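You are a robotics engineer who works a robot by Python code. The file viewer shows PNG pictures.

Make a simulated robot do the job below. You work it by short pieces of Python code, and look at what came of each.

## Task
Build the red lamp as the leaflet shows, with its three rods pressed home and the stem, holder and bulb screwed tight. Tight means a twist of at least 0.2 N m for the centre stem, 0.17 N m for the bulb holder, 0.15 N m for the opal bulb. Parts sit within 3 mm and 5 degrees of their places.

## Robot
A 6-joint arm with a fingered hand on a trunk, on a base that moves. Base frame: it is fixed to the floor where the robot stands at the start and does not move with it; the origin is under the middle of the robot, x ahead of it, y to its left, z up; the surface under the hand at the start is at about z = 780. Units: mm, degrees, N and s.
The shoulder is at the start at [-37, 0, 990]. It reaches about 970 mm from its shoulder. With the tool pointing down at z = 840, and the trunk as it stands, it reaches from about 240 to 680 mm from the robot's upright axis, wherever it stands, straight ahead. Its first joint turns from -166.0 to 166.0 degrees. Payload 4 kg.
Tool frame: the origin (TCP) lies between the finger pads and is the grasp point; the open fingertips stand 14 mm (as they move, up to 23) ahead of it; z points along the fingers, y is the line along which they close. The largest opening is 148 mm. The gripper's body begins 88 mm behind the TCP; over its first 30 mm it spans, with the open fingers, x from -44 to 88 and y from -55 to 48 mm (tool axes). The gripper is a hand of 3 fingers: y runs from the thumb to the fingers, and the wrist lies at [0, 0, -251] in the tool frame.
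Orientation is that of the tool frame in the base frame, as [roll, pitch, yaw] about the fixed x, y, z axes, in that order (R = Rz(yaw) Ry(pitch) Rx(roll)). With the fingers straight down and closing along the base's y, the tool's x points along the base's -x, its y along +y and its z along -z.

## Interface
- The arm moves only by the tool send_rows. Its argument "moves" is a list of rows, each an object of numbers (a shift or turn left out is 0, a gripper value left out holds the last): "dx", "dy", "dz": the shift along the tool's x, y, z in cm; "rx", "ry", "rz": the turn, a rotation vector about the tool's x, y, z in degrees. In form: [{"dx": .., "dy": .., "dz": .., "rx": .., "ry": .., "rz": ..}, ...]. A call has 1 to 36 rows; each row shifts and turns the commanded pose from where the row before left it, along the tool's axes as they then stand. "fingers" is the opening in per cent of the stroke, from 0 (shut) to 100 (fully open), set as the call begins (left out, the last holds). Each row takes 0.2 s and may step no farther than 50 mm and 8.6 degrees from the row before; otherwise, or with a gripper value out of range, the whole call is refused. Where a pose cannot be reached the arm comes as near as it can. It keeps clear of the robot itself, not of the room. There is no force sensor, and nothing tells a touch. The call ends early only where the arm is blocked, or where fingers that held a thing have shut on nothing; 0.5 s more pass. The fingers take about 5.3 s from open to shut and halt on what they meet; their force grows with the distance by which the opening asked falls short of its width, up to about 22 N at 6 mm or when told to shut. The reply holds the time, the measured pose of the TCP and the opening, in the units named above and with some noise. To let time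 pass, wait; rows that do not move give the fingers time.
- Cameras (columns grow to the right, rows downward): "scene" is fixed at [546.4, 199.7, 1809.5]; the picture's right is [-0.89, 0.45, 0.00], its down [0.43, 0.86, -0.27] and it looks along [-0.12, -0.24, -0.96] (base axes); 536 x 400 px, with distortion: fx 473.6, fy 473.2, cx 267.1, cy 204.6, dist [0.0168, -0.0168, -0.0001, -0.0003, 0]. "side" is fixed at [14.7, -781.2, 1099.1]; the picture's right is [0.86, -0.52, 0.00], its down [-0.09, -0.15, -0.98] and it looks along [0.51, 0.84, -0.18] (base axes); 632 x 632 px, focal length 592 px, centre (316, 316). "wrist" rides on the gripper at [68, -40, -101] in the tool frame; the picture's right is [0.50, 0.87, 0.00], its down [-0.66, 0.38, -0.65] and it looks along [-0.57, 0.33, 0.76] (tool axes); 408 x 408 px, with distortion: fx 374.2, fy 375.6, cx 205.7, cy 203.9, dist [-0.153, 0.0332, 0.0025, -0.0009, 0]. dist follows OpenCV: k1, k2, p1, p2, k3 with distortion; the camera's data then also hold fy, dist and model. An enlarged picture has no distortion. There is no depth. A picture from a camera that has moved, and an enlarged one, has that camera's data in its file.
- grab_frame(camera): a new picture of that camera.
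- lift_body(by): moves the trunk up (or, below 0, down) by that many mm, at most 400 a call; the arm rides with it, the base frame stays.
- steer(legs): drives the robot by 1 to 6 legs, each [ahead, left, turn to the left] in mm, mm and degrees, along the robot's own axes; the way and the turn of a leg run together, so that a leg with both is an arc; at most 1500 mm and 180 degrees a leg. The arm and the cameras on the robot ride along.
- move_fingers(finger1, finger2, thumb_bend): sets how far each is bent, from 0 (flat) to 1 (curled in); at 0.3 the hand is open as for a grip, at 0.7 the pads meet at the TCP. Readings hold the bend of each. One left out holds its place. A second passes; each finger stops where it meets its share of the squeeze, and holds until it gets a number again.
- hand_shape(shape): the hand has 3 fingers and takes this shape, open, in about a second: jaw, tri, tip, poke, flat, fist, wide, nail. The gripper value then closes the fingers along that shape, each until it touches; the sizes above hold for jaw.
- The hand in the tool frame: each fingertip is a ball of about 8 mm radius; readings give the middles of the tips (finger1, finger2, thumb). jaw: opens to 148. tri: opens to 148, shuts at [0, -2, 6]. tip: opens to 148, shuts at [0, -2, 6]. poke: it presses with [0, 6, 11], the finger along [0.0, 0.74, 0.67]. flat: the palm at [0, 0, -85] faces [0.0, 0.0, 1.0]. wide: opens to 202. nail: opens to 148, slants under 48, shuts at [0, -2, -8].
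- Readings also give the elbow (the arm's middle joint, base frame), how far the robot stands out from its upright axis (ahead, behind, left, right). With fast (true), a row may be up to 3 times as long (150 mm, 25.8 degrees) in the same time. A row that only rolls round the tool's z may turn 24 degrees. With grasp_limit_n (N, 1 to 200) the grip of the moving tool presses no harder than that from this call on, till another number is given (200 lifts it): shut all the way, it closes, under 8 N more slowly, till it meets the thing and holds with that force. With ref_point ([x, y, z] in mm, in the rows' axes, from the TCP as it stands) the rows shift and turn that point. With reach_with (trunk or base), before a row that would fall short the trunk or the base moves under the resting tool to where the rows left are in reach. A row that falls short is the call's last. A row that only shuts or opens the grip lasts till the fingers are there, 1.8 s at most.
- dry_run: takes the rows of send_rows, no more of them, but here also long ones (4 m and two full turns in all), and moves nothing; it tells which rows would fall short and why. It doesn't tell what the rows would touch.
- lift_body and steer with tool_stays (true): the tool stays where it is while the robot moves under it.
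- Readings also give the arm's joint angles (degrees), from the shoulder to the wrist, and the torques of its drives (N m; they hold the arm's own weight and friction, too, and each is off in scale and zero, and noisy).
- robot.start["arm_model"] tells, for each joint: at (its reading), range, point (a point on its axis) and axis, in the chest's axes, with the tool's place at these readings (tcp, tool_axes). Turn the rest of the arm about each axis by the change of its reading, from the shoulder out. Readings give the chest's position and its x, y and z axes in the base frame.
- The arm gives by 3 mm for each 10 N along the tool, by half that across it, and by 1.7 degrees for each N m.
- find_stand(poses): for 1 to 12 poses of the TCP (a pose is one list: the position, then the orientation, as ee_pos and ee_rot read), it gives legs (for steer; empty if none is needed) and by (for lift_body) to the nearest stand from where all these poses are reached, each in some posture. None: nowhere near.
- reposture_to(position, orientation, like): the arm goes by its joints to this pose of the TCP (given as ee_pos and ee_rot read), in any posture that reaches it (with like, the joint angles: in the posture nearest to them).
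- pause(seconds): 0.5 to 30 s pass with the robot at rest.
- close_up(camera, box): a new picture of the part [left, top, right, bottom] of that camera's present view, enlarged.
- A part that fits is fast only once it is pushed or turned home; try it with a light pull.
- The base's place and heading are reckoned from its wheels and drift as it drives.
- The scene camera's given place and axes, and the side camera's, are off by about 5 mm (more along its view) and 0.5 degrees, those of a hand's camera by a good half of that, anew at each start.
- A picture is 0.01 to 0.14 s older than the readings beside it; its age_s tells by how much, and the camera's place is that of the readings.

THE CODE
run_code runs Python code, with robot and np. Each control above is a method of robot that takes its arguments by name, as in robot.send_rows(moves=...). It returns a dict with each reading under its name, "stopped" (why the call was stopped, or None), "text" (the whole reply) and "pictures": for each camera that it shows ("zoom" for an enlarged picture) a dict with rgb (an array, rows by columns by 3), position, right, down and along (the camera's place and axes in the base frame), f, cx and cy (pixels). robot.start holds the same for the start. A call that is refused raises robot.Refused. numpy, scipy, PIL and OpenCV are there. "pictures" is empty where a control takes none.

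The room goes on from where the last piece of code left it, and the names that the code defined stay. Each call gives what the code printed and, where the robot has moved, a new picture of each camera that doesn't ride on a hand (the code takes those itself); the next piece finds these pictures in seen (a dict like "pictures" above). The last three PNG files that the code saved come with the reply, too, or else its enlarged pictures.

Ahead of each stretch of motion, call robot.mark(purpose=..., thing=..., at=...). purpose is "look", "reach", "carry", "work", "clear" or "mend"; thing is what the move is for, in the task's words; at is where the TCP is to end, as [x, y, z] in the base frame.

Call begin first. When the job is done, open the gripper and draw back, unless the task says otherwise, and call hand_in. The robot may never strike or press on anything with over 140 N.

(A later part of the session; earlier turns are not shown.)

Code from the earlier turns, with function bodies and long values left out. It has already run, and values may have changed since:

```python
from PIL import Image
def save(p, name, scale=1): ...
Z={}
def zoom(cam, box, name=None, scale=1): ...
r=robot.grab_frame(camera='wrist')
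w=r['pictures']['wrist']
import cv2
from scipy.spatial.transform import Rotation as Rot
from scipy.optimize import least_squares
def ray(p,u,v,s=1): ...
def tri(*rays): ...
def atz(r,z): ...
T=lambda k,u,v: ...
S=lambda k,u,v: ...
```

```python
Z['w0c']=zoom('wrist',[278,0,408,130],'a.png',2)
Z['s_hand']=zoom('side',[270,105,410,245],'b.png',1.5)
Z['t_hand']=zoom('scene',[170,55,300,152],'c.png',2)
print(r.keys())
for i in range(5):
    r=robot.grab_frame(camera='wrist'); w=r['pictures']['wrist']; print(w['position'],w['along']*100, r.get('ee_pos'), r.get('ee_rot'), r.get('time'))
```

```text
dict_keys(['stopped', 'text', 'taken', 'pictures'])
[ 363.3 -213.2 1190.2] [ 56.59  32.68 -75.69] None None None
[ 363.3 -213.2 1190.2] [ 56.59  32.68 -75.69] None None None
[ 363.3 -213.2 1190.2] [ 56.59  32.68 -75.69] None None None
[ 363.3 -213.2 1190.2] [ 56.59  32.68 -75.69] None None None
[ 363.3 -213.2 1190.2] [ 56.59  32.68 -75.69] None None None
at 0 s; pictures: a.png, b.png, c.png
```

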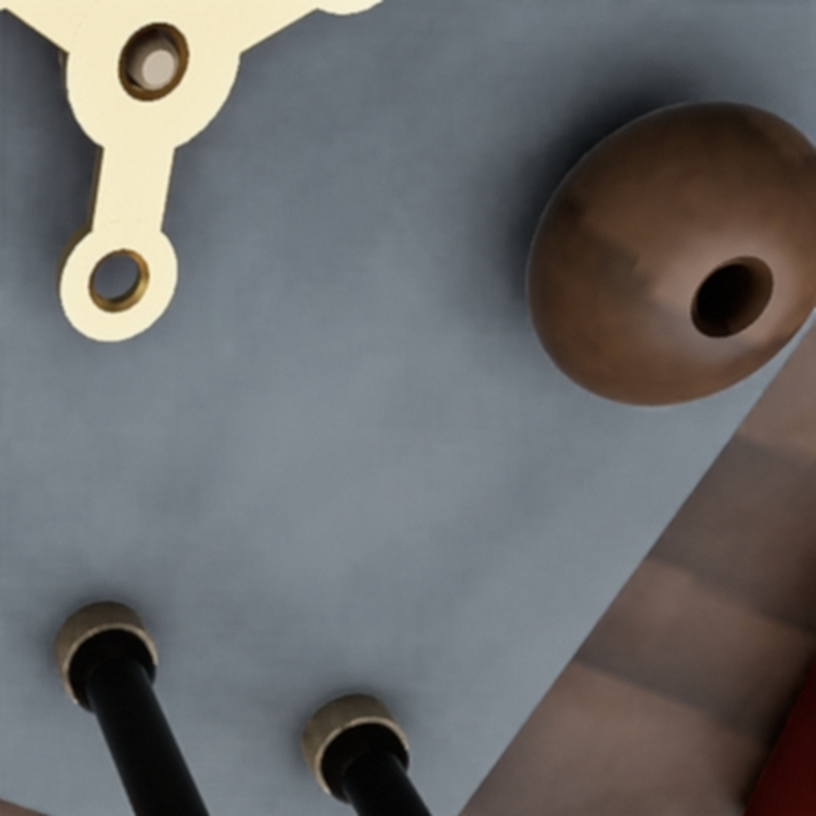

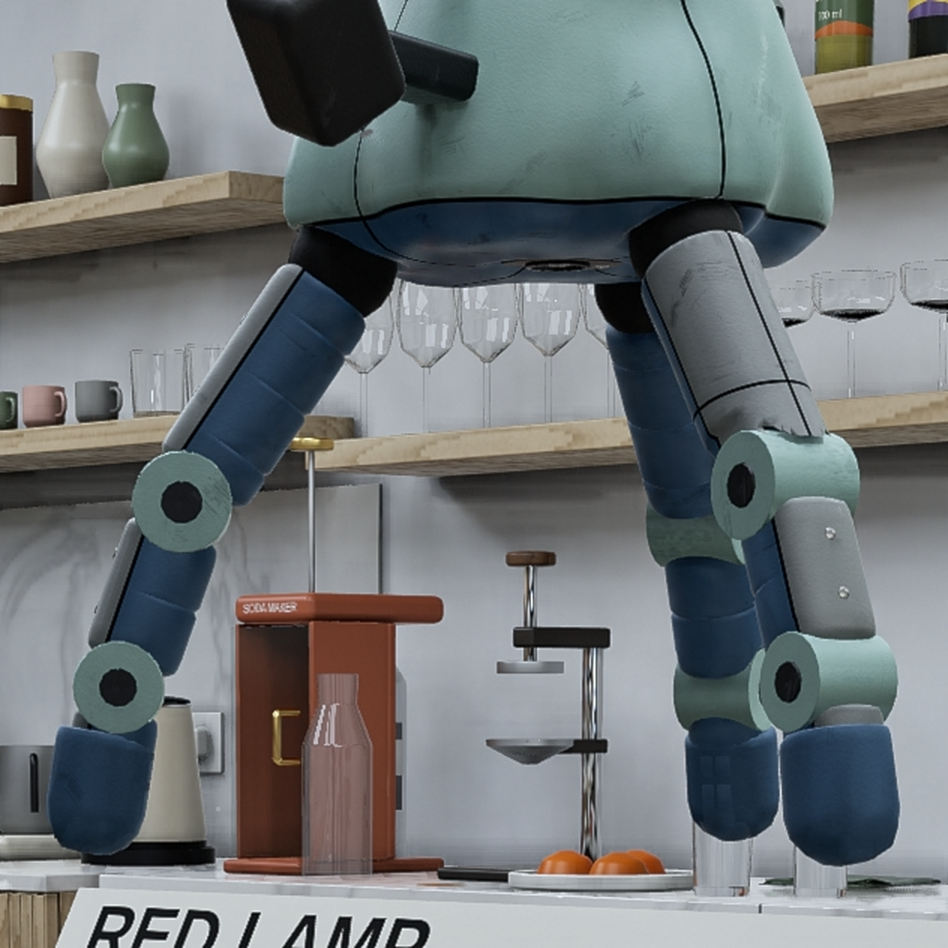

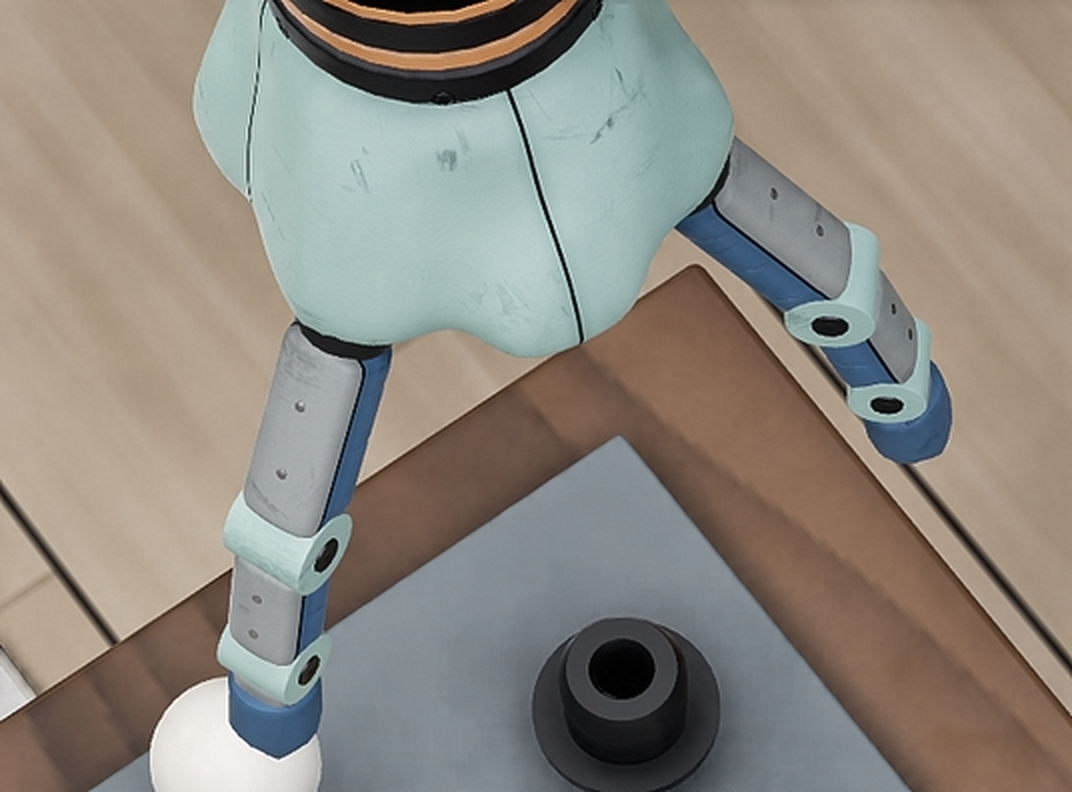

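```python
OBS=[]  # (picture key, point, u, v, scale)
def kind(k): return {'s':'side','t':'scene','w':'wrist'}[k[0]]
def ob(k,s,**pts):
    for n,(u,v) in pts.items(): OBS.append((k,n,u,v,s))
ob('t_base',2,sockA=(559,202),sockB=(370,474),sockC=(708,510),stud=(546,393))
ob('s_base',1.5,sockA=(392,369),sockB=(595,298),sockC=(294,296),stud=(427,316),ball=(679,512),mat1=(261,782))
ob('t_mid',2,ball=(761,644),mat1=(1027,703),peg=(493,367),sp1=(630,379),sp2=(432,258),sp3=(419,480))
ob('s_mid',1.5,peg=(362,377),sp1=(138,403),sp2=(474,471),sp3=(474,334),holder=(866,425),mat2=(466,132))
ob('t_stem',2,holder=(752,157),stem=(389,394))
ob('s_tops',1.5,rod1=(93,72),rod2=(320,117),rod3=(571,165),stem=(876,169))
ob('t_rods',2,rod3=(305,81),rod2=(484,316),rod1=(668,557))
ob('w0a',2,stem=(182,674),rod3=(695,796))
ob('w0b',2,rod2=(347,649),rod1=(693,759),mat2=(447,487))
ob('w0c',2,peg=(158,69),sp3=(119,281),ball=(732,297))
CAL={'side':np.zeros(6),'scene':np.zeros(6),'wrist':np.zeros(6)}
def camRt(p,kd,cal=None):
    c=(cal or CAL)[kd]
    R=np.array([p['right'],p['down'],p['along']],float).T
    U,_,Vt=np.linalg.svd(R);R=U@Vt
    return R@Rot.from_rotvec(np.radians(c[3:])).as_matrix(), np.array(p['position'],float)+R@c[:3]
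def proj(k,X,s=1,cal=None):
    p=Z[k];R,t=camRt(p,kind(k),cal)
    q=(np.asarray(X,float)-t)@R
    u=q[...,0]/q[...,2]*p['f']+p['cx']; v=q[...,1]/q[...,2]*p.get('fy',p['f'])+p['cy']
    return np.stack([(u+0.5)*s-0.5,(v+0.5)*s-0.5],-1)
def cray(k,u,v,s):
    p=Z[k];R,t=camRt(p,kind(k))
    u=(u+0.5)/s-0.5; v=(v+0.5)/s-0.5
    d=R@np.array([(u-p['cx'])/p['f'],(v-p['cy'])/p.get('fy',p['f']),1]);return t,d/np.linalg.norm(d)
EQZ=[['sockA','sockB','sockC'],['sp1','sp2','sp3'],['rod1','rod2','rod3'],['mat1','mat2']]
KNOWN=[] # (name, xyz, sigma xyz)
PT={}
def bundle(verbose=True):
    names=sorted({o[1] for o in OBS}); 
    X0=[]
    for n in names:
        rs=[cray(k,u,v,s) for k,m,u,v,s in OBS if m==n]
        X0.append(tri(*rs)[0] if len(rs)>1 else atz(rs[0],850))
    kinds=['side','scene','wrist']
    def unpack(x):
        return {k:x[6*i:6*i+6] for i,k in enumerate(kinds)},{n:x[18+3*i:21+3*i] for i,n in enumerate(names)}
    def res(x):
        cal,P=unpack(x);r=[]
        for k,n,u,v,s in OBS:
            d=np.linalg.norm(P[n]-Z[k]['position'])
            r+=list((proj(k,P[n],s,cal)-[u,v])/s/Z[k]['f']*d/0.2)
        for k in kinds:
            sg=np.array([4,4,7,.4,.4,.4])*(0.55 if k=='wrist' else 1); r+=list(cal[k]/sg)
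        for g in EQZ:
            zs=np.array([P[n][2] for n in g]); r+=list((zs-zs.mean())/0.1)
        for n,X,sg in KNOWN: r+=list((P[n]-X)/sg)
        return np.array(r)
    sol=least_squares(res,np.concatenate([CAL[k] for k in kinds]+X0))
    cal,P=unpack(sol.x);CAL.update(cal);PT.update(P)
    cov=np.linalg.pinv(sol.jac.T@sol.jac);sd=np.sqrt(np.diag(cov));_,SD=unpack(sd)
    if verbose:
        print('cost',sol.cost,cal)
        for n in names: print(n,P[n],SD[n])
        rr=sol.fun[:2*len(OBS)].reshape(-1,2)*0.2
        for o,e in zip(OBS,rr):
            if np.abs(e).max()>0.35: print('  res',o[:2],e)
bundle()
print(Z['w0a']['f'],Z['w0a'].get('fy'),Z['w0a'].keys())
```

```text
cost 4.6915290455430165 {'side': array([ 0.24, -0.31, -3.35,  0.14, -0.22,  0.23]), 'scene': array([-2.35, -1.69,  0.8 ,  0.33, -0.11, -0.08]), 'wrist': array([ 1.08,  0.07,  0.97, -0.07, -0.04,  0.02])}
ball [359.74   2.05 835.  ] [2.41 2.65 3.32]
holder [ 397.77 -211.5   840.45] [2.32 2.27 3.27]
mat1 [298.14  36.64 789.23] [2.51 2.86 3.57]
mat2 [495.27  71.12 789.25] [2.77 3.08 3.57]
peg [382.39 -96.21 814.27] [2.37 2.4  3.41]
rod1 [462.42  30.77 940.93] [2.45 2.65 2.85]
rod2 [472.99 -28.85 940.91] [2.41 2.44 2.85]
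rod3 [483.55 -88.49 940.97] [2.39 2.29 2.85]
sockA [360.48 134.22 827.73] [2.56 3.21 3.42]
sockB [413.22 161.29 827.73] [2.62 3.33 3.42]
sockC [363.23 193.4  827.77] [2.63 3.5  3.42]
sp1 [352.45 -79.07 810.42] [2.38 2.46 3.42]
sp2 [ 382.42 -130.54  810.4 ] [2.36 2.36 3.42]
sp3 [411.84 -79.11 810.39] [2.41 2.44 3.42]
stem [ 495.11 -153.    949.59] [2.38 2.19 2.8 ]
stud [378.9  162.84 828.62] [2.6  3.34 3.42]
1209.9 None dict_keys(['position', 'right', 'down', 'along', 'f', 'cx', 'cy', 'age_s', 'rgb'])
at 0 s; pictures: none, as the robot has not moved
```

```python
def prof(k,axis,pts,s=1.5):
    out=[]
    for u,v in pts:
        o,d=cray(k,u,v,s); a=np.array([axis[0],axis[1],0.]); n=a-o; n[2]=0; n/=np.linalg.norm(n)
        X=o+d*((a-o)@n)/(d@n); out.append((round(float((X-a)@np.array([n[1],-n[0],0])),1),round(float(X[2]),1)))
    return out
print('stem',prof('s_right',PT['stem'],[(291,597),(434,597),(263,495),(466,498),(263,410),(467,412),(308,398),(424,398),(314,346),(420,346),(342,300),(393,300)]))
print('stem top',prof('s_tops',PT['stem'],[(849,255),(900,255),(851,182),(901,182),(856,169),(896,169)]))
print('bulb',prof('s_right',[509,-231],[(638,745),(815,750),(639,645),(817,648),(654,640),(806,640),(622,445),(848,455),(578,325),(899,330),(738,173)]))
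print('holder',prof('s_mid',PT['holder'],[(777,778),(672,625),(672,605),(736,605),(736,455),(754,425),(799,425),(933,425)]))
print('rod1',prof('s_mid',PT['rod1'],[(363,215),(469,215),(362,160),(469,160),(367,137),(462,137),(381,120),(448,120)]))
print('rod1',prof('s_tops',PT['rod1'],[(60,132),(127,132),(74,130),(113,130),(74,83),(81,71),(105,71)]))
print('rod2',prof('s_mid',PT['rod2'],[(581,243),(693,243),(587,217),(686,217),(602,199),(672,199)]))
print('rod3',prof('s_mid',PT['rod3'],[(822,333),(939,333),(830,305),(932,305),(845,285),(918,285)]))
print('spider',prof('s_mid',PT['peg'],[(276,402),(453,402),(278,440),(286,530),(323,403),(401,403),(340,390),(385,390)]))
print('sp1',prof('s_mid',PT['sp1'],[(72,403),(73,442),(103,403),(173,403)]))
print('ball',prof('s_base',PT['ball'],[(536,640),(828,640),(640,512),(718,512),(682,786)]))
print('sockA',prof('s_base',PT['sockA'],[(340,369),(443,369),(341,425),(444,425),(360,369),(424,369)]))
print('stud',prof('s_base',PT['stud'],[(412,330),(442,330),(418,316),(436,316)]))
for n,k,z,pts in [('sock hole','t_base',826,[(345,475),(395,475)]),('sock chamfer','t_base',828,[(337,475),(404,475)]),('sp hole','t_mid',809,[(403,481),(435,481)]),('sp centre','t_mid',810,[(471,371),(516,371)]),('hex','t_base',816,[(173,361),(904,439)]),
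  ('shade ring in','t_shade',785,[(527,452),(670,452)]),('shade ring out','t_shade',785,[(499,452),(698,452)]),('shade top','t_shade',875,[(168,380),(823,330)])]:
    a,b=[atz(cray(k,u,v,2),z) for u,v in pts]; print(n,np.linalg.norm(a-b),(a+b)/2)
Z['s_shade']=zoom('side',[430,335,555,460],'a.png',1.5)
Z['w0d']=zoom('wrist',[15,105,175,265],'b.png',2)
Z['w0e']=zoom('wrist',[205,170,285,250],'c.png',2)
```

```text
stem [(-11.3, 788.7), (10.8, 789.5), (-15.8, 805.2), (15.4, 805.8), (-16.0, 819.0), (15.3, 819.7), (-9.1, 821.2), (8.7, 821.8), (-8.2, 829.6), (8.0, 830.1), (-4.1, 837.1), (3.7, 837.4)]
stem top [(-3.8, 936.4), (3.8, 936.5), (-3.7, 947.6), (3.8, 947.7), (-3.0, 949.6), (3.0, 949.7)]
bulb [(-18.6, 788.5), (6.6, 789.6), (-18.8, 803.8), (6.4, 805.1), (-16.7, 804.7), (4.8, 806.2), (-21.9, 833.9), (9.9, 834.4), (-28.6, 851.5), (16.4, 853.4), (-6.6, 875.2)]
holder [(-12.0, 789.5), (-26.4, 811.4), (-26.4, 814.3), (-17.7, 814.4), (-17.7, 835.9), (-15.2, 840.2), (-9.1, 840.3), (9.0, 840.6)]
rod1 [(-9.9, 790.2), (9.3, 789.8), (-10.0, 800.5), (9.3, 800.2), (-9.0, 804.8), (8.1, 804.6), (-6.5, 808.0), (5.6, 807.8)]
rod1 [(-5.9, 930.2), (5.9, 930.0), (-3.5, 930.5), (3.4, 930.4), (-3.4, 938.9), (-2.1, 941.1), (2.1, 941.0)]
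rod2 [(-10.0, 800.0), (9.3, 800.0), (-8.9, 804.7), (8.1, 804.7), (-6.3, 807.9), (5.7, 807.9)]
rod3 [(-10.0, 799.8), (9.2, 800.1), (-8.7, 804.6), (8.0, 804.8), (-6.3, 808.1), (5.7, 808.2)]
spider [(-13.2, 810.5), (13.8, 809.9), (-13.0, 804.4), (-12.0, 789.9), (-6.0, 810.2), (5.9, 809.9), (-3.4, 812.2), (3.5, 812.1)]
sp1 [(-9.8, 810.9), (-9.8, 804.6), (-5.1, 810.7), (5.5, 810.3)]
ball [(-24.1, 814.0), (24.1, 811.8), (-6.5, 835.3), (6.4, 834.7), (-0.8, 787.5)]
sockA [(-9.5, 828.2), (9.5, 827.1), (-9.7, 817.4), (9.3, 816.3), (-5.8, 828.0), (6.0, 827.3)]
stud [(-3.0, 826.0), (2.7, 825.7), (-1.7, 828.7), (1.7, 828.5)]
sock hole 8.804322071452912 [413.09 161.38 826.  ]
sock chamfer 11.773789557369986 [413.29 161.49 828.  ]
sp hole 8.045399810709592 [411.81 -79.22 809.  ]
sp centre 11.388244833555763 [382.05 -96.52 810.  ]
hex 130.70389441385575 [378.67 162.8  816.  ]
shade ring in 36.48572001327604 [ 679.17 -183.15  785.  ]
shade ring out 50.773834173213245 [ 679.17 -183.15  785.  ]
shade top 152.9590855106211 [ 680.06 -182.36  875.  ]
at 0 s; pictures: a.png, b.png, c.png
```

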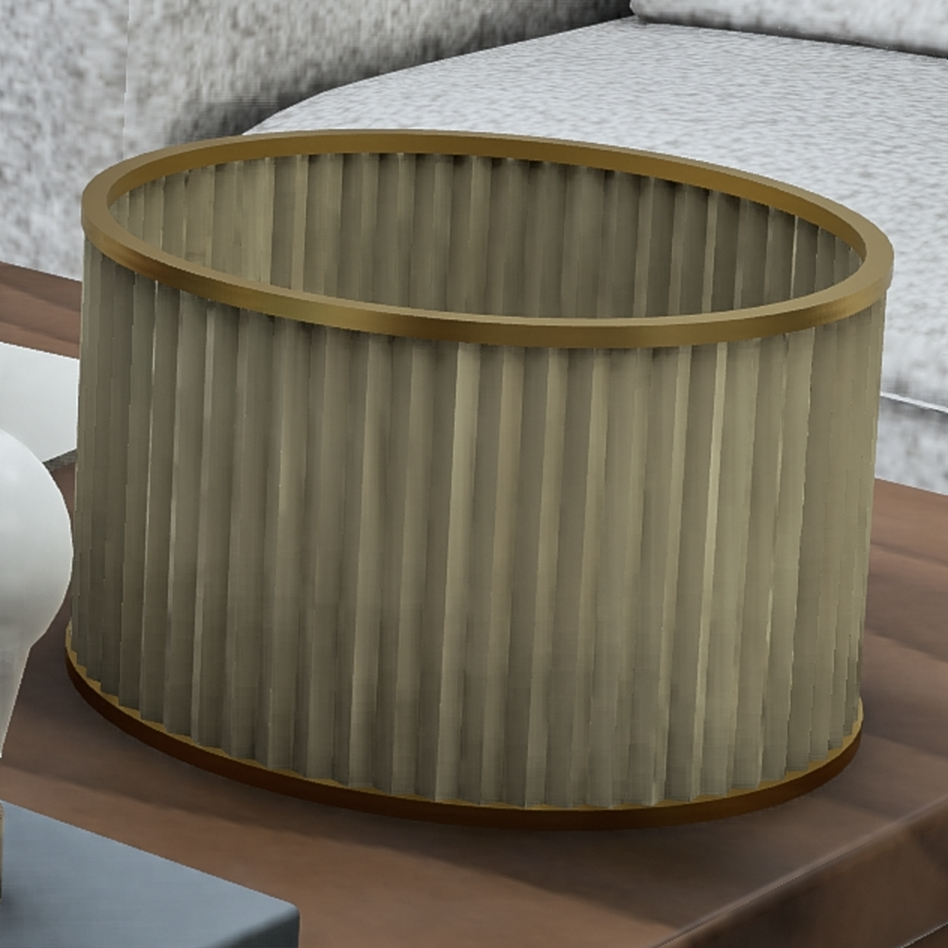

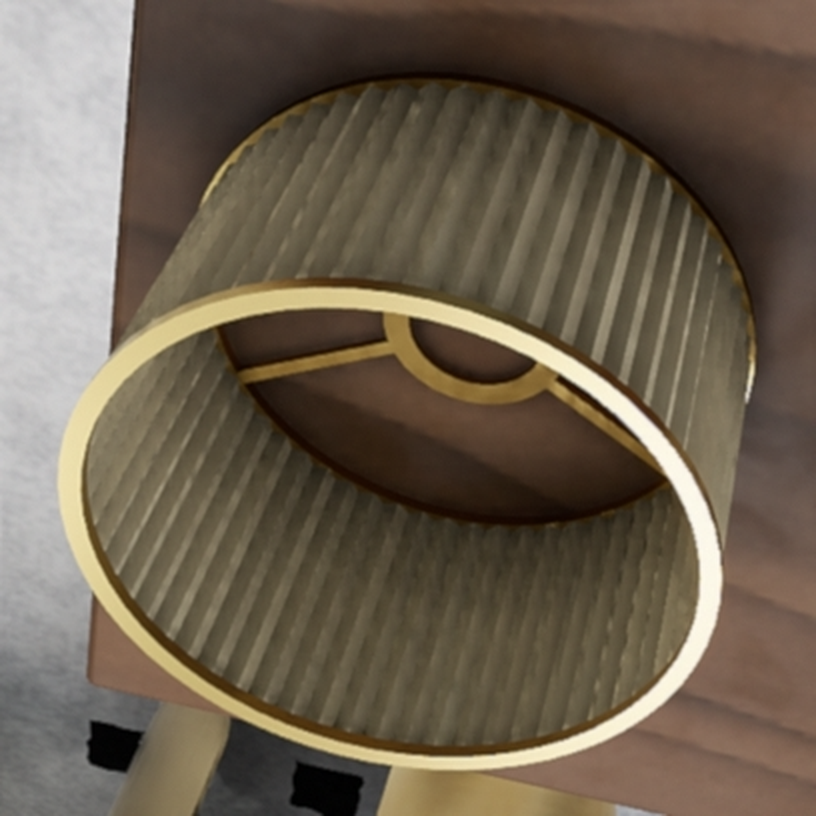

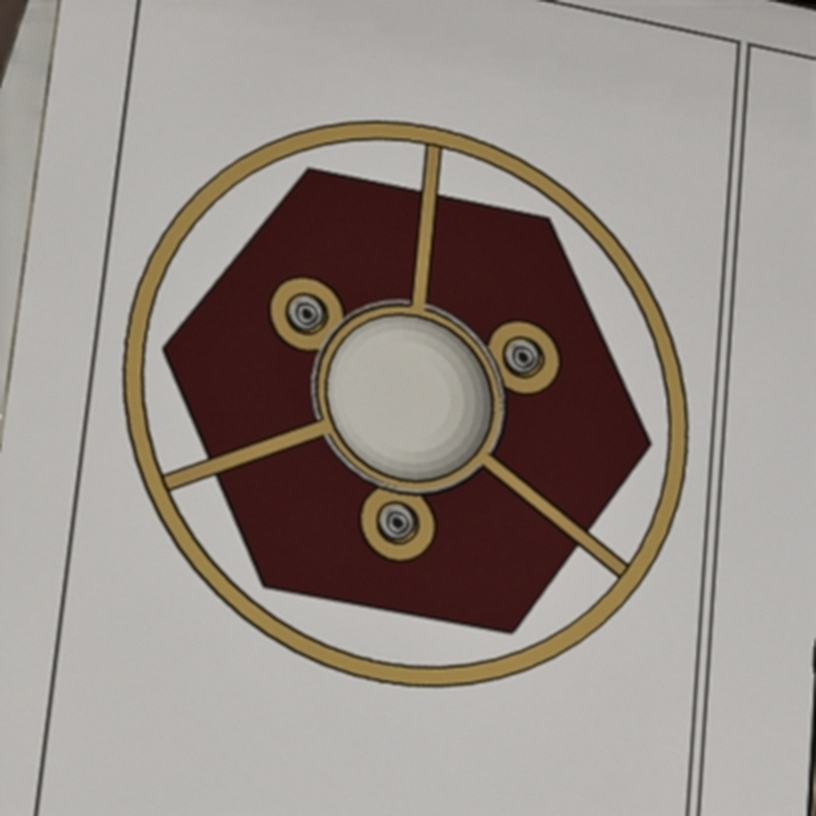

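```python
R0=Rot.from_euler('xyz',[180,0,180],degrees=True)
def Rpsi(psi): return Rot.from_euler('z',psi,degrees=True)*R0
CMD={'p':np.array(robot.start['ee_pos'],float),'R':R0,'psi':0.0}
LOG=[]
def rows_from(poses):
    p,R=CMD['p'],CMD['R'];rows=[]
    for q,Q in poses:
        d=R.inv().apply(q-p)/10; w=(R.inv()*Q).as_rotvec(degrees=True)
        rows.append({k:round(float(v),5) for k,v in zip(['dx','dy','dz','rx','ry','rz'],list(d)+list(w)) if abs(v)>1e-5} or {'dz':0.0})
        p,R=q,Q
    return rows
def show(r):
    print('t',r['time'],'stop',r['stopped'],'cmd',CMD['p'],round(CMD['psi'],1),'pos',r['ee_pos'],'rot',r['ee_rot'],'open',r['opening'],'j',r['joint angles'],'tq',r['joint torques'])
def send(poses,psi=None,quiet=False,**kw):
    global last
    rows=rows_from(poses)
    r=robot.send_rows(moves=rows,**kw); last=r
    CMD['p'],CMD['R']=np.array(poses[-1][0],float),poses[-1][1]
    if psi is not None: CMD['psi']=psi
    LOG.append((CMD['p'].copy(),CMD['R'],{k:v for k,v in r.items() if k!='pictures'}))
    if not quiet or r['stopped']: show(r)
    if r['stopped']: print(r['text'])
    return r
def path(wps,psi=None,v=36,w=7.5,blend=30,nmin=2,rot=(0,1)):
    pts=[CMD['p']]+[np.array(q,float) for q in wps]
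    dense=[pts[0]]
    for i in range(1,len(pts)-1):
        a,b,c=pts[i-1],pts[i],pts[i+1]
        la=np.linalg.norm(b-a);lc=np.linalg.norm(c-b)
        ba=min(blend,la*(0.5 if i>1 else 0.95));bc=min(blend,lc*(0.5 if i<len(pts)-2 else 0.95))
        s=b+(a-b)/la*ba;e=b+(c-b)/lc*bc
        dense+=[(1-t)**2*s+2*t*(1-t)*b+t*t*e for t in np.linspace(0,1,20)]
    dense.append(pts[-1]);dense=np.array(dense)
    L=np.r_[0,np.cumsum(np.linalg.norm(np.diff(dense,axis=0),axis=1))]
    psi0=CMD['psi'];psi=psi0 if psi is None else psi
    def ease(t,a=0.25):
        t=np.clip(t,0,1);vm=1/(1-a)
        return np.where(t<a,vm*t*t/2/a,np.where(t>1-a,1-vm*(1-t)**2/2/a,vm*(t-a/2)))
    for n in range(nmin,80):
        t=np.arange(n+1)/n;s=ease(t)*L[-1];ps=psi0+(psi-psi0)*ease((t-rot[0])/(rot[1]-rot[0]),0.15)
        if np.diff(s).max()<=v and np.abs(np.diff(ps)).max()<=w: break
    P=np.stack([np.interp(s,L,dense[:,j]) for j in range(3)],1)
    return [(P[i],Rpsi(ps[i])) for i in range(1,n+1)],psi
def go(wps,psi=None,v=36,w=7.5,blend=30,nmin=2,rot=(0,1),**kw):
    poses,psi=path(wps,psi,v,w,blend,nmin,rot)
    assert len(poses)<=36,len(poses)
    return send(poses,psi,**kw)
def hold(n=1,**kw): return send([(CMD['p'],CMD['R'])]*n,**kw)
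CAMN={'s':'side','t':'scene','w':'wrist'}
def look(key,X,size=None,name=None,scale=None):
    cam=CAMN[key[0]];p=robot.grab_frame(camera=cam)['pictures'][cam]
    R,t=camRt(p,cam);q=(np.array(X,float)-t)@R;x,y=q[:2]/q[2]
    if cam=='wrist':
        r2=x*x+y*y;g=1+p['dist'][0]*r2+p['dist'][1]*r2*r2;x*=g;y*=g
    u=x*p['f']+p['cx'];v=y*p['f']+p['cy'];H,W=p['rgb'].shape[:2]
    size=size or {'side':105,'scene':90,'wrist':140}[cam];sh=size*H/W
    l=min(max(u-size/2,0),W-size);tp=min(max(v-sh/2,0),H-sh)
    l=round(l);tp=round(tp)
    Z[key]=zoom(cam,[l,tp,l+size,tp+round(sh)],name,scale or {'side':1.5,'scene':2,'wrist':2}[cam]);return Z[key]
print(robot.find_stand(poses=[[495,-153,890,180,0,190],[379,163,910,180,0,270],[379,163,1150,180,0,270],[679,-183,860,180,0,180]]))
robot.mark(purpose='reach',thing='centre stem',at=[495,-153,895])
r=go([[495,-153,1030],[495,-153,980]],psi=10,nmin=14,fingers=25)
print(r['text'])
look('w1a',PT['stem'],260,'a.png'); look('s1h',[495,-153,1000],105,'b.png')
print({k:v for k,v in Z['w1a'].items() if k!='rgb'})
```

```text
{'stopped': None, 'text': 'legs: [[150.0, 0.0, 0.0]]\nby: 100.0', 'legs': [[150.0, 0.0, 0.0]], 'by': 100.0, 'pictures': {}}
t 3.1 stop None cmd [ 495. -153.  980.] 10 pos [496.3, -154.5, 979.2] rot [-179.9, -0.1, -170.2] open 35.4 j [18.0, 17.9, 0.0, 78.6, 3.6, 72.6, -118.5] tq [0.87, -19.17, -0.3, -8.06, -0.04, -0.11, -0.03]
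time: 3.1
ee_pos: [496.3, -154.5, 979.2]
ee_rot: [-179.9, -0.1, -170.2]
opening: 35.4
shape: jaw
bend: [0.6, 0.6, 0.6]
fingertips: [[22.7, 12.9, 6.2], [-21.6, 12.7, 5.8], [0.0, -26.6, 5.9]]
joint angles: [18.0, 17.9, 0.0, 78.6, 3.6, 72.6, -118.5]
joint torques: [0.87, -19.17, -0.3, -8.06, -0.04, -0.11, -0.03]
elbow: [174.7, -46.9, 1300.0]
joints allow a turn about the tool's z of: [290.0, -50.0]
trunk travel left (down, up): [-139.0, 178.0]
robot x, y, heading: [-0.9, -0.7, -0.1]
stands out: [553.0, 316.0, 356.0, 260.0]
chest position: [-66.4, -0.1, 995.5]
chest axes: [[0.9798, 0.0, -0.2], [0.0, 1.0, 0.0], [0.2, 0.0, 0.9798]]
{'position': array([ 435.6, -205.3, 1081.4]), 'right': array([-0.64,  0.77, -0.  ]), 'down': array([0.58, 0.48, 0.65]), 'along': array([ 0.5 ,  0.42, -0.76]), 'f': 549.0, 'cx': 198.1, 'cy': 309.8, 'age_s': 0.038}
at 3 s; pictures: scene, side, a.png, b.png
```

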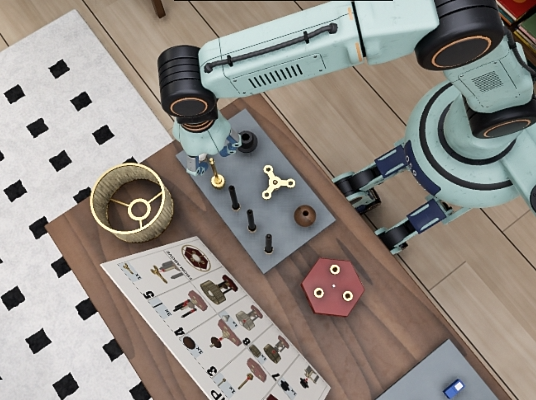

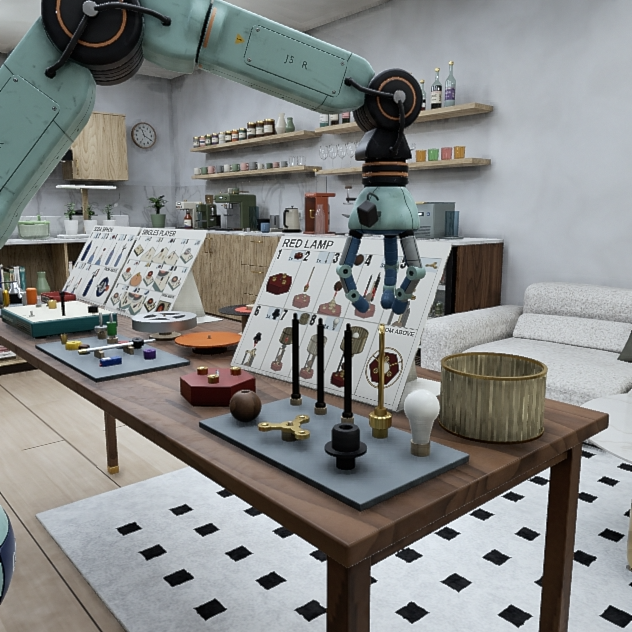

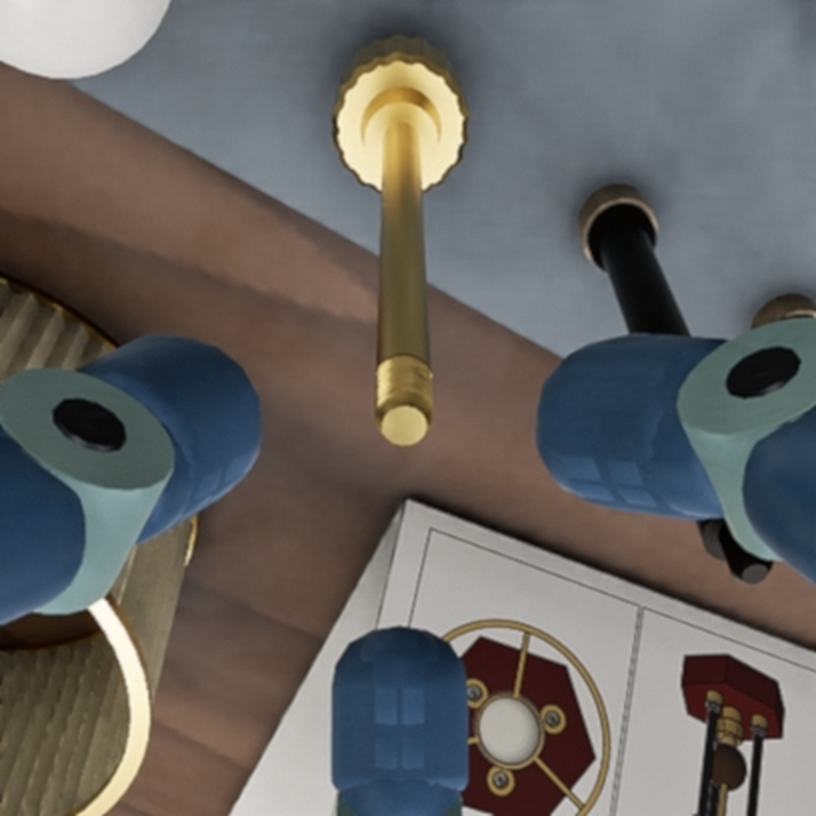

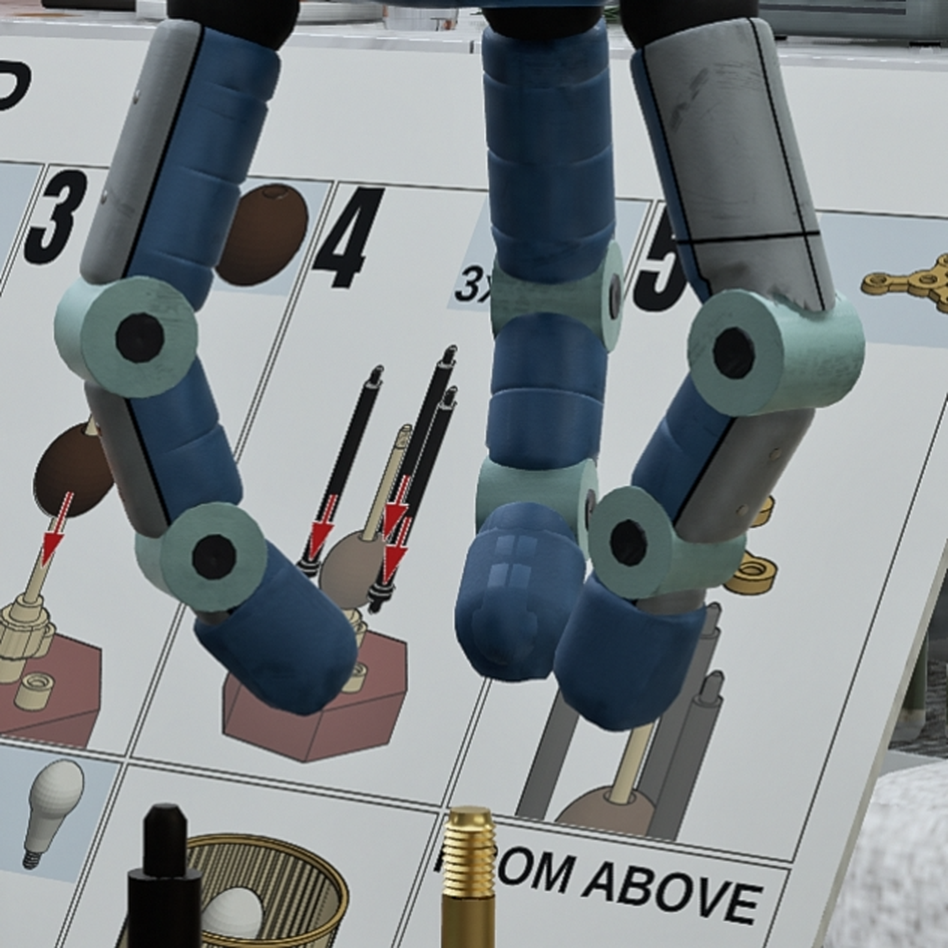

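```python
np.set_printoptions(precision=3)
def wcam():
    return robot.grab_frame(camera='wrist')['pictures']['wrist']
for i in range(2):
    r=robot.pause(seconds=0.5); w=wcam()
    print(r['ee_pos'],r['ee_rot'],r['joint angles'],r['joint torques'],r['fingertips'],w['position'],w['right']*100,w['along']*100)
look('w1b',[495,-153,880],150,'a.png')
look('w1c',PT['rod1'],180,'b.png')
save(wcam(),'c.png',2)
```

```text
[496.3, -154.5, 979.2] [-179.9, -0.1, -170.2] [18.0, 17.9, 0.0, 78.7, 3.6, 72.5, -118.6] [1.24, -19.34, -0.34, -7.61, 0.0, 0.02, 0.08] [[22.7, 12.9, 6.2], [-21.6, 12.7, 5.8], [0.0, -26.6, 5.9]] [ 435.6 -205.2 1081.3] [-63.96  76.87  -0.14] [ 50.34  41.75 -75.66]
[496.3, -154.5, 979.2] [-179.9, -0.1, -170.2] [18.0, 17.9, 0.0, 78.7, 3.6, 72.5, -118.6] [0.85, -19.26, -0.52, -7.65, 0.01, -0.03, -0.02] [[22.7, 12.9, 6.2], [-21.6, 12.7, 5.8], [0.0, -26.6, 5.9]] [ 435.5 -205.3 1081.4] [-63.95  76.88  -0.14] [ 50.35  41.75 -75.66]
at 4 s; pictures: scene, side, a.png, b.png, c.png
```

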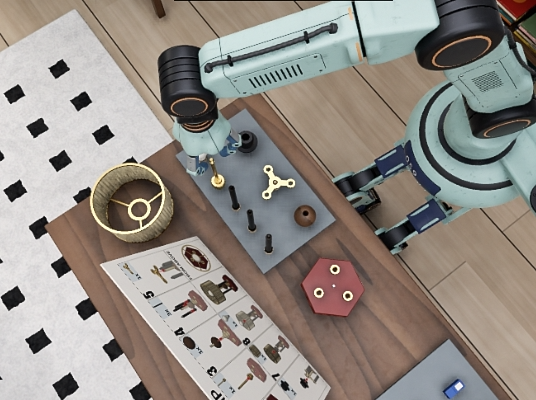

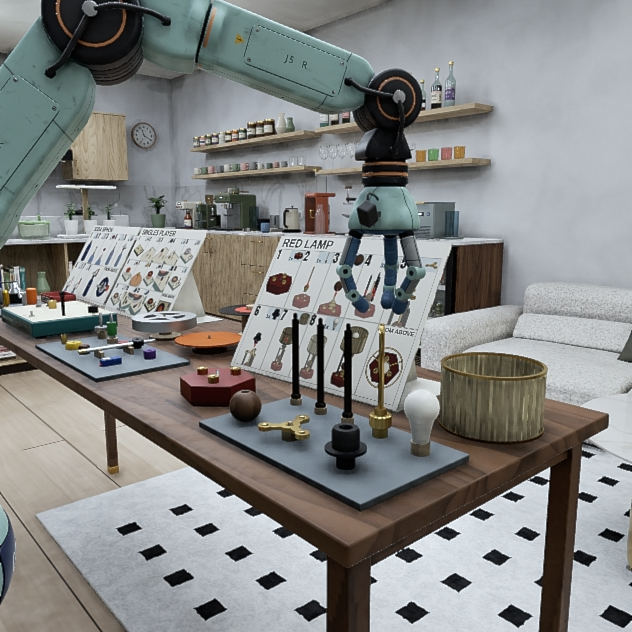

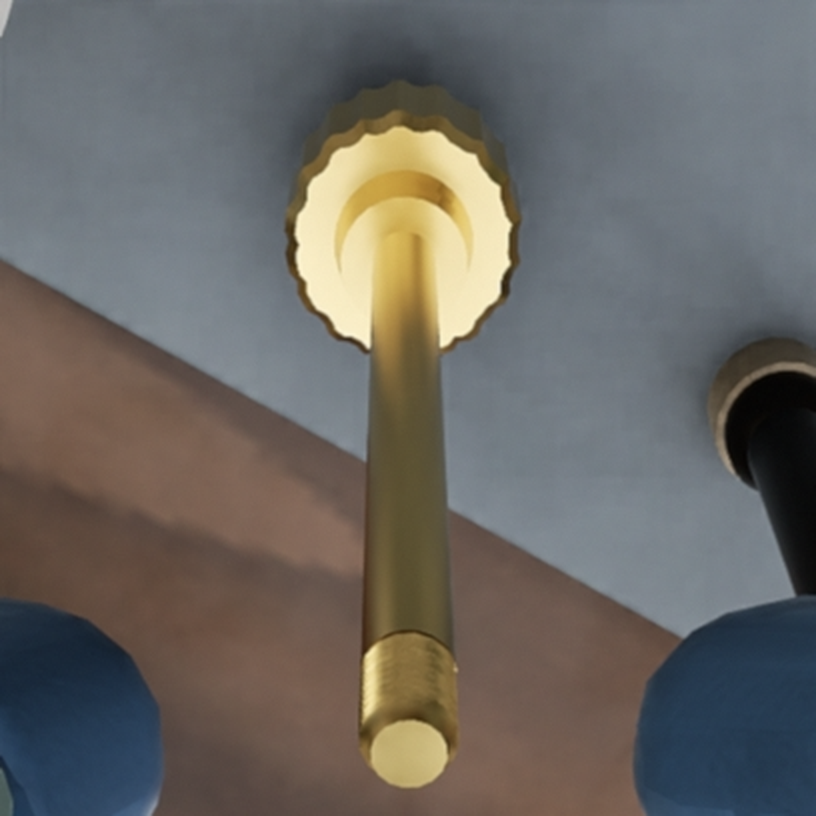

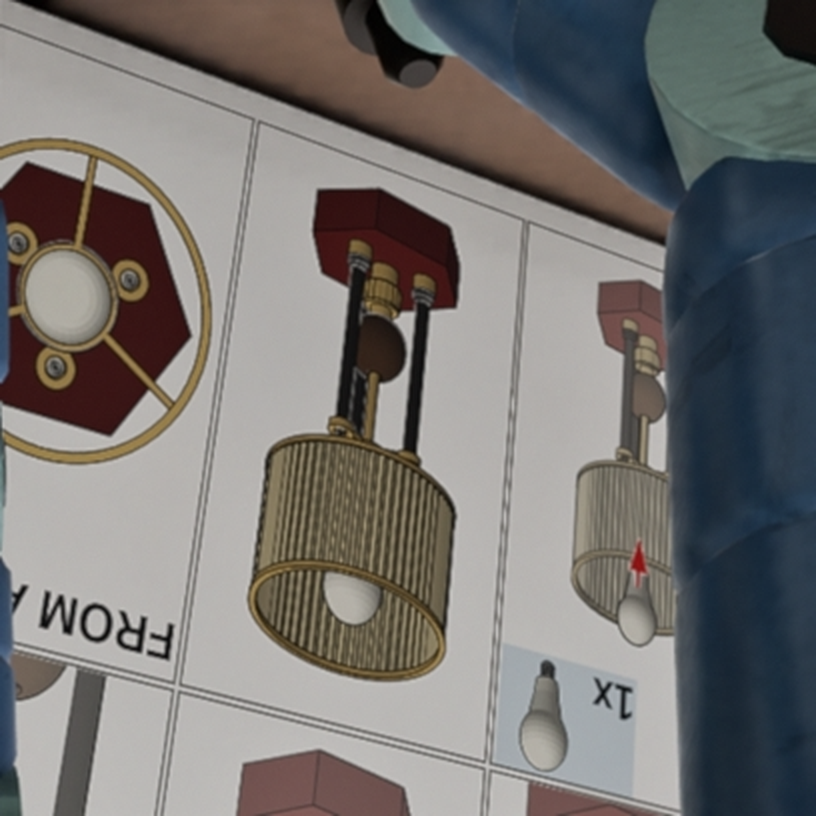

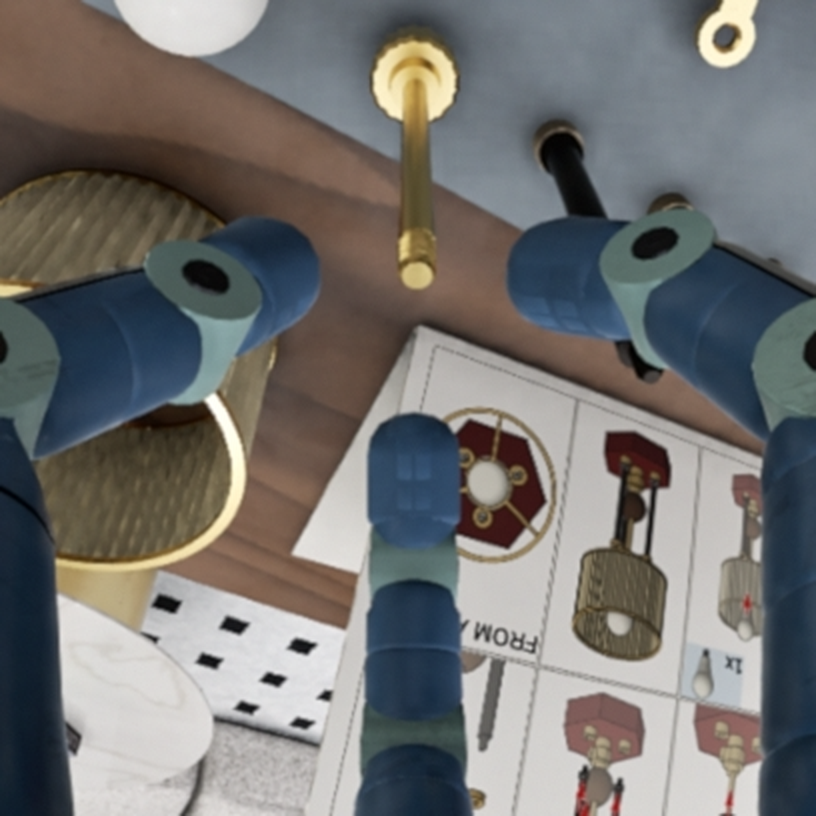

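```python
np.set_printoptions(precision=2)
ob('w1b',2,stem=(409,753))
ob('w1c',2,rod3=(418,73),L1=(17,244),L2=(130,281),L3=(55,367))
ob('w0e',2,L1=(307,314),L2=(522,357),L3=(397,522))
ob('s_tops',1.5,L3=(921,484),L2=(819,594),L1=(941,622))
bundle()
from PIL import ImageDraw
def overlay(k,name,s,circles=(),pts=(),balls=(),lines=()):
    im=Image.fromarray(Z[k]['rgb'].astype(np.uint8));im=im.resize((int(im.width*s),int(im.height*s)),Image.LANCZOS);d=ImageDraw.Draw(im)
    a=np.linspace(0,2*np.pi,49)
    for c,rad in circles:
        P=proj(k,np.array(c)+rad*np.stack([np.cos(a),np.sin(a),0*a],1),s)
        for q in P: d.point(tuple(q),fill=(0,255,0));d.point((q[0]+1,q[1]),fill=(0,255,0))
    for c,rad in balls:
        R,t=camRt(Z[k],kind(k));n=np.array(c)-t;n/=np.linalg.norm(n);e1=np.cross(n,R[:,1]);e1/=np.linalg.norm(e1);e2=np.cross(n,e1)
        P=proj(k,np.array(c)+rad*(np.outer(np.cos(a),e1)+np.outer(np.sin(a),e2)),s);d.line([tuple(q) for q in P],fill=(255,0,255))
    for c in pts:
        u,v=proj(k,c,s);d.line([(u-7,v),(u+7,v)],fill=(255,0,0));d.line([(u,v-7),(u,v+7)],fill=(255,0,0))
    for a_,b_ in lines: d.line([tuple(proj(k,a_,s)),tuple(proj(k,b_,s))],fill=(0,255,255))
    im.save(name)
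def ee(r): return np.array(r['ee_pos']),Rot.from_euler('xyz',r['ee_rot'],degrees=True)
p,R=ee(r);tips=[p+R.apply(t) for t in r['fingertips']]
overlay('w1a','a.png',2,balls=[(t,8) for t in tips],pts=tips+[p],lines=[(p,p+R.apply([0,0,160]))])
overlay('s1h','b.png',1.5,balls=[(t,8) for t in tips],pts=tips+[p],lines=[(p,p+R.apply([0,0,160]))])
```

```text
cost 16.626489024348583 {'side': array([-0.68, -0.79,  2.54,  0.14, -0.02,  0.19]), 'scene': array([-4.42, -1.56,  3.12,  0.13, -0.14,  0.12]), 'wrist': array([ 1.  ,  2.41,  5.51, -0.14, -0.01,  0.11])}
L1 [610.82 -26.74 833.47] [1.44 1.67 2.59]
L2 [603.2    0.38 833.63] [1.45 1.72 2.59]
L3 [618.35 -10.4  855.05] [1.45 1.71 2.55]
ball [364.17   4.22 834.91] [1.51 1.62 2.51]
holder [ 401.51 -208.58  840.43] [1.5  1.4  2.51]
mat1 [302.95  39.   789.18] [1.67 1.76 2.6 ]
mat2 [499.54  73.09 789.23] [1.46 1.81 2.6 ]
peg [386.61 -93.68 814.26] [1.48 1.47 2.55]
rod1 [466.32  32.25 940.81] [1.37 1.65 2.37]
rod2 [476.7  -27.18 940.8 ] [1.34 1.53 2.36]
rod3 [487.01 -86.59 940.88] [1.34 1.47 2.36]
sockA [365.28 135.95 827.62] [1.6  1.99 2.55]
sockB [417.95 162.77 827.63] [1.56 2.08 2.55]
sockC [368.19 194.94 827.66] [1.65 2.18 2.55]
sp1 [356.74 -76.49 810.42] [1.53 1.51 2.55]
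sp2 [ 386.49 -127.86  810.41] [1.49 1.46 2.55]
sp3 [415.98 -76.72 810.41] [1.44 1.5  2.55]
stem [ 498.26 -150.84  949.53] [1.34 1.42 2.36]
stud [383.73 164.42 828.51] [1.6  2.08 2.55]
at 4 s; pictures: a.png, b.png
```

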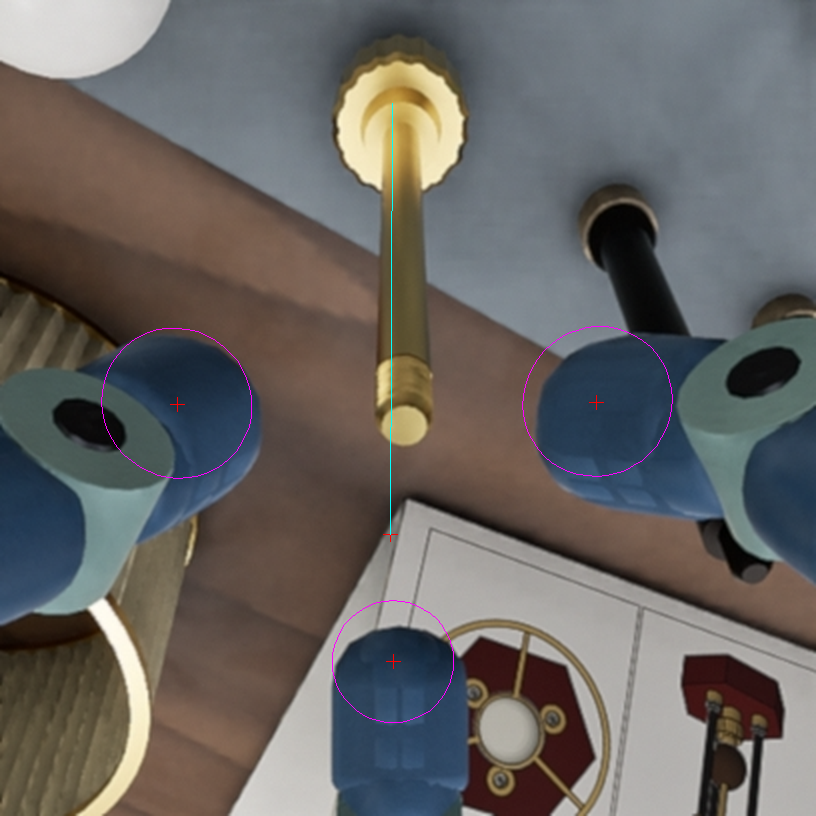

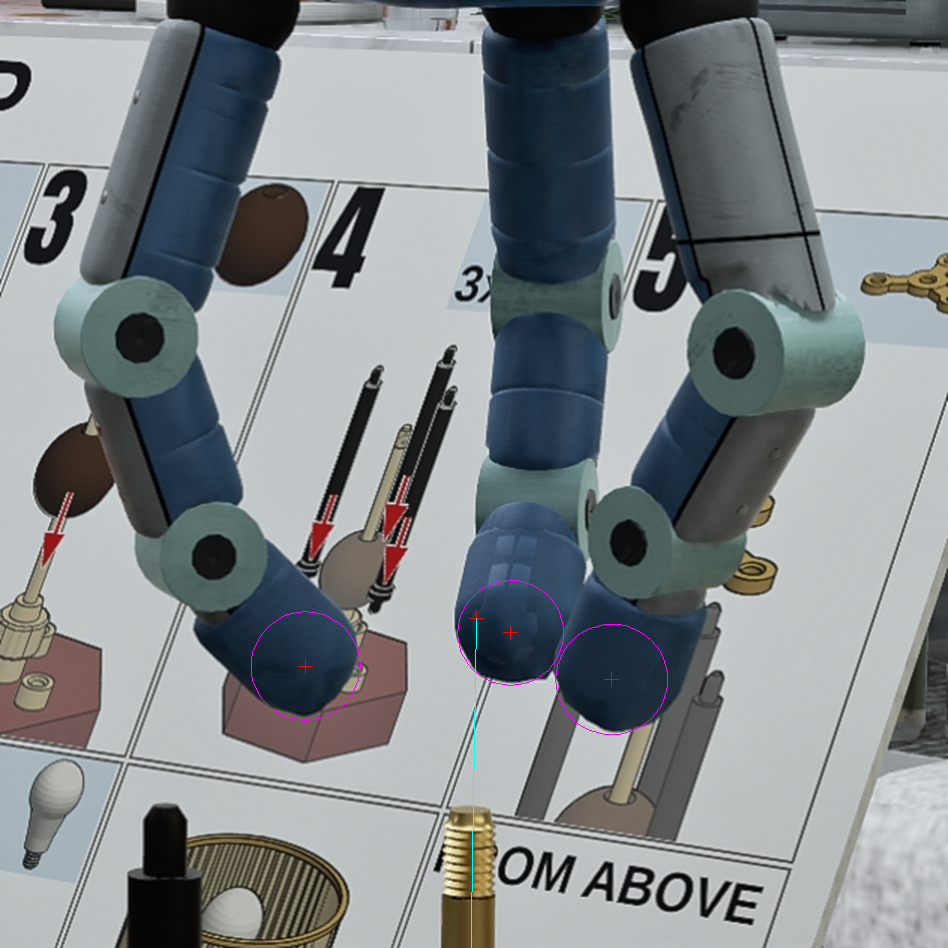

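```python
look('t1h',[495,-153,990],90,'a.png')
Z['w1f']=zoom('wrist',[0,0,408,408],'b.png',2.5)
Z['w1d']=zoom('wrist',[308,0,408,100],'c.png',2)
r1=r
print(Z['w1f']['f'])
```

```text
338.0
at 4 s; pictures: a.png, b.png, c.png
```

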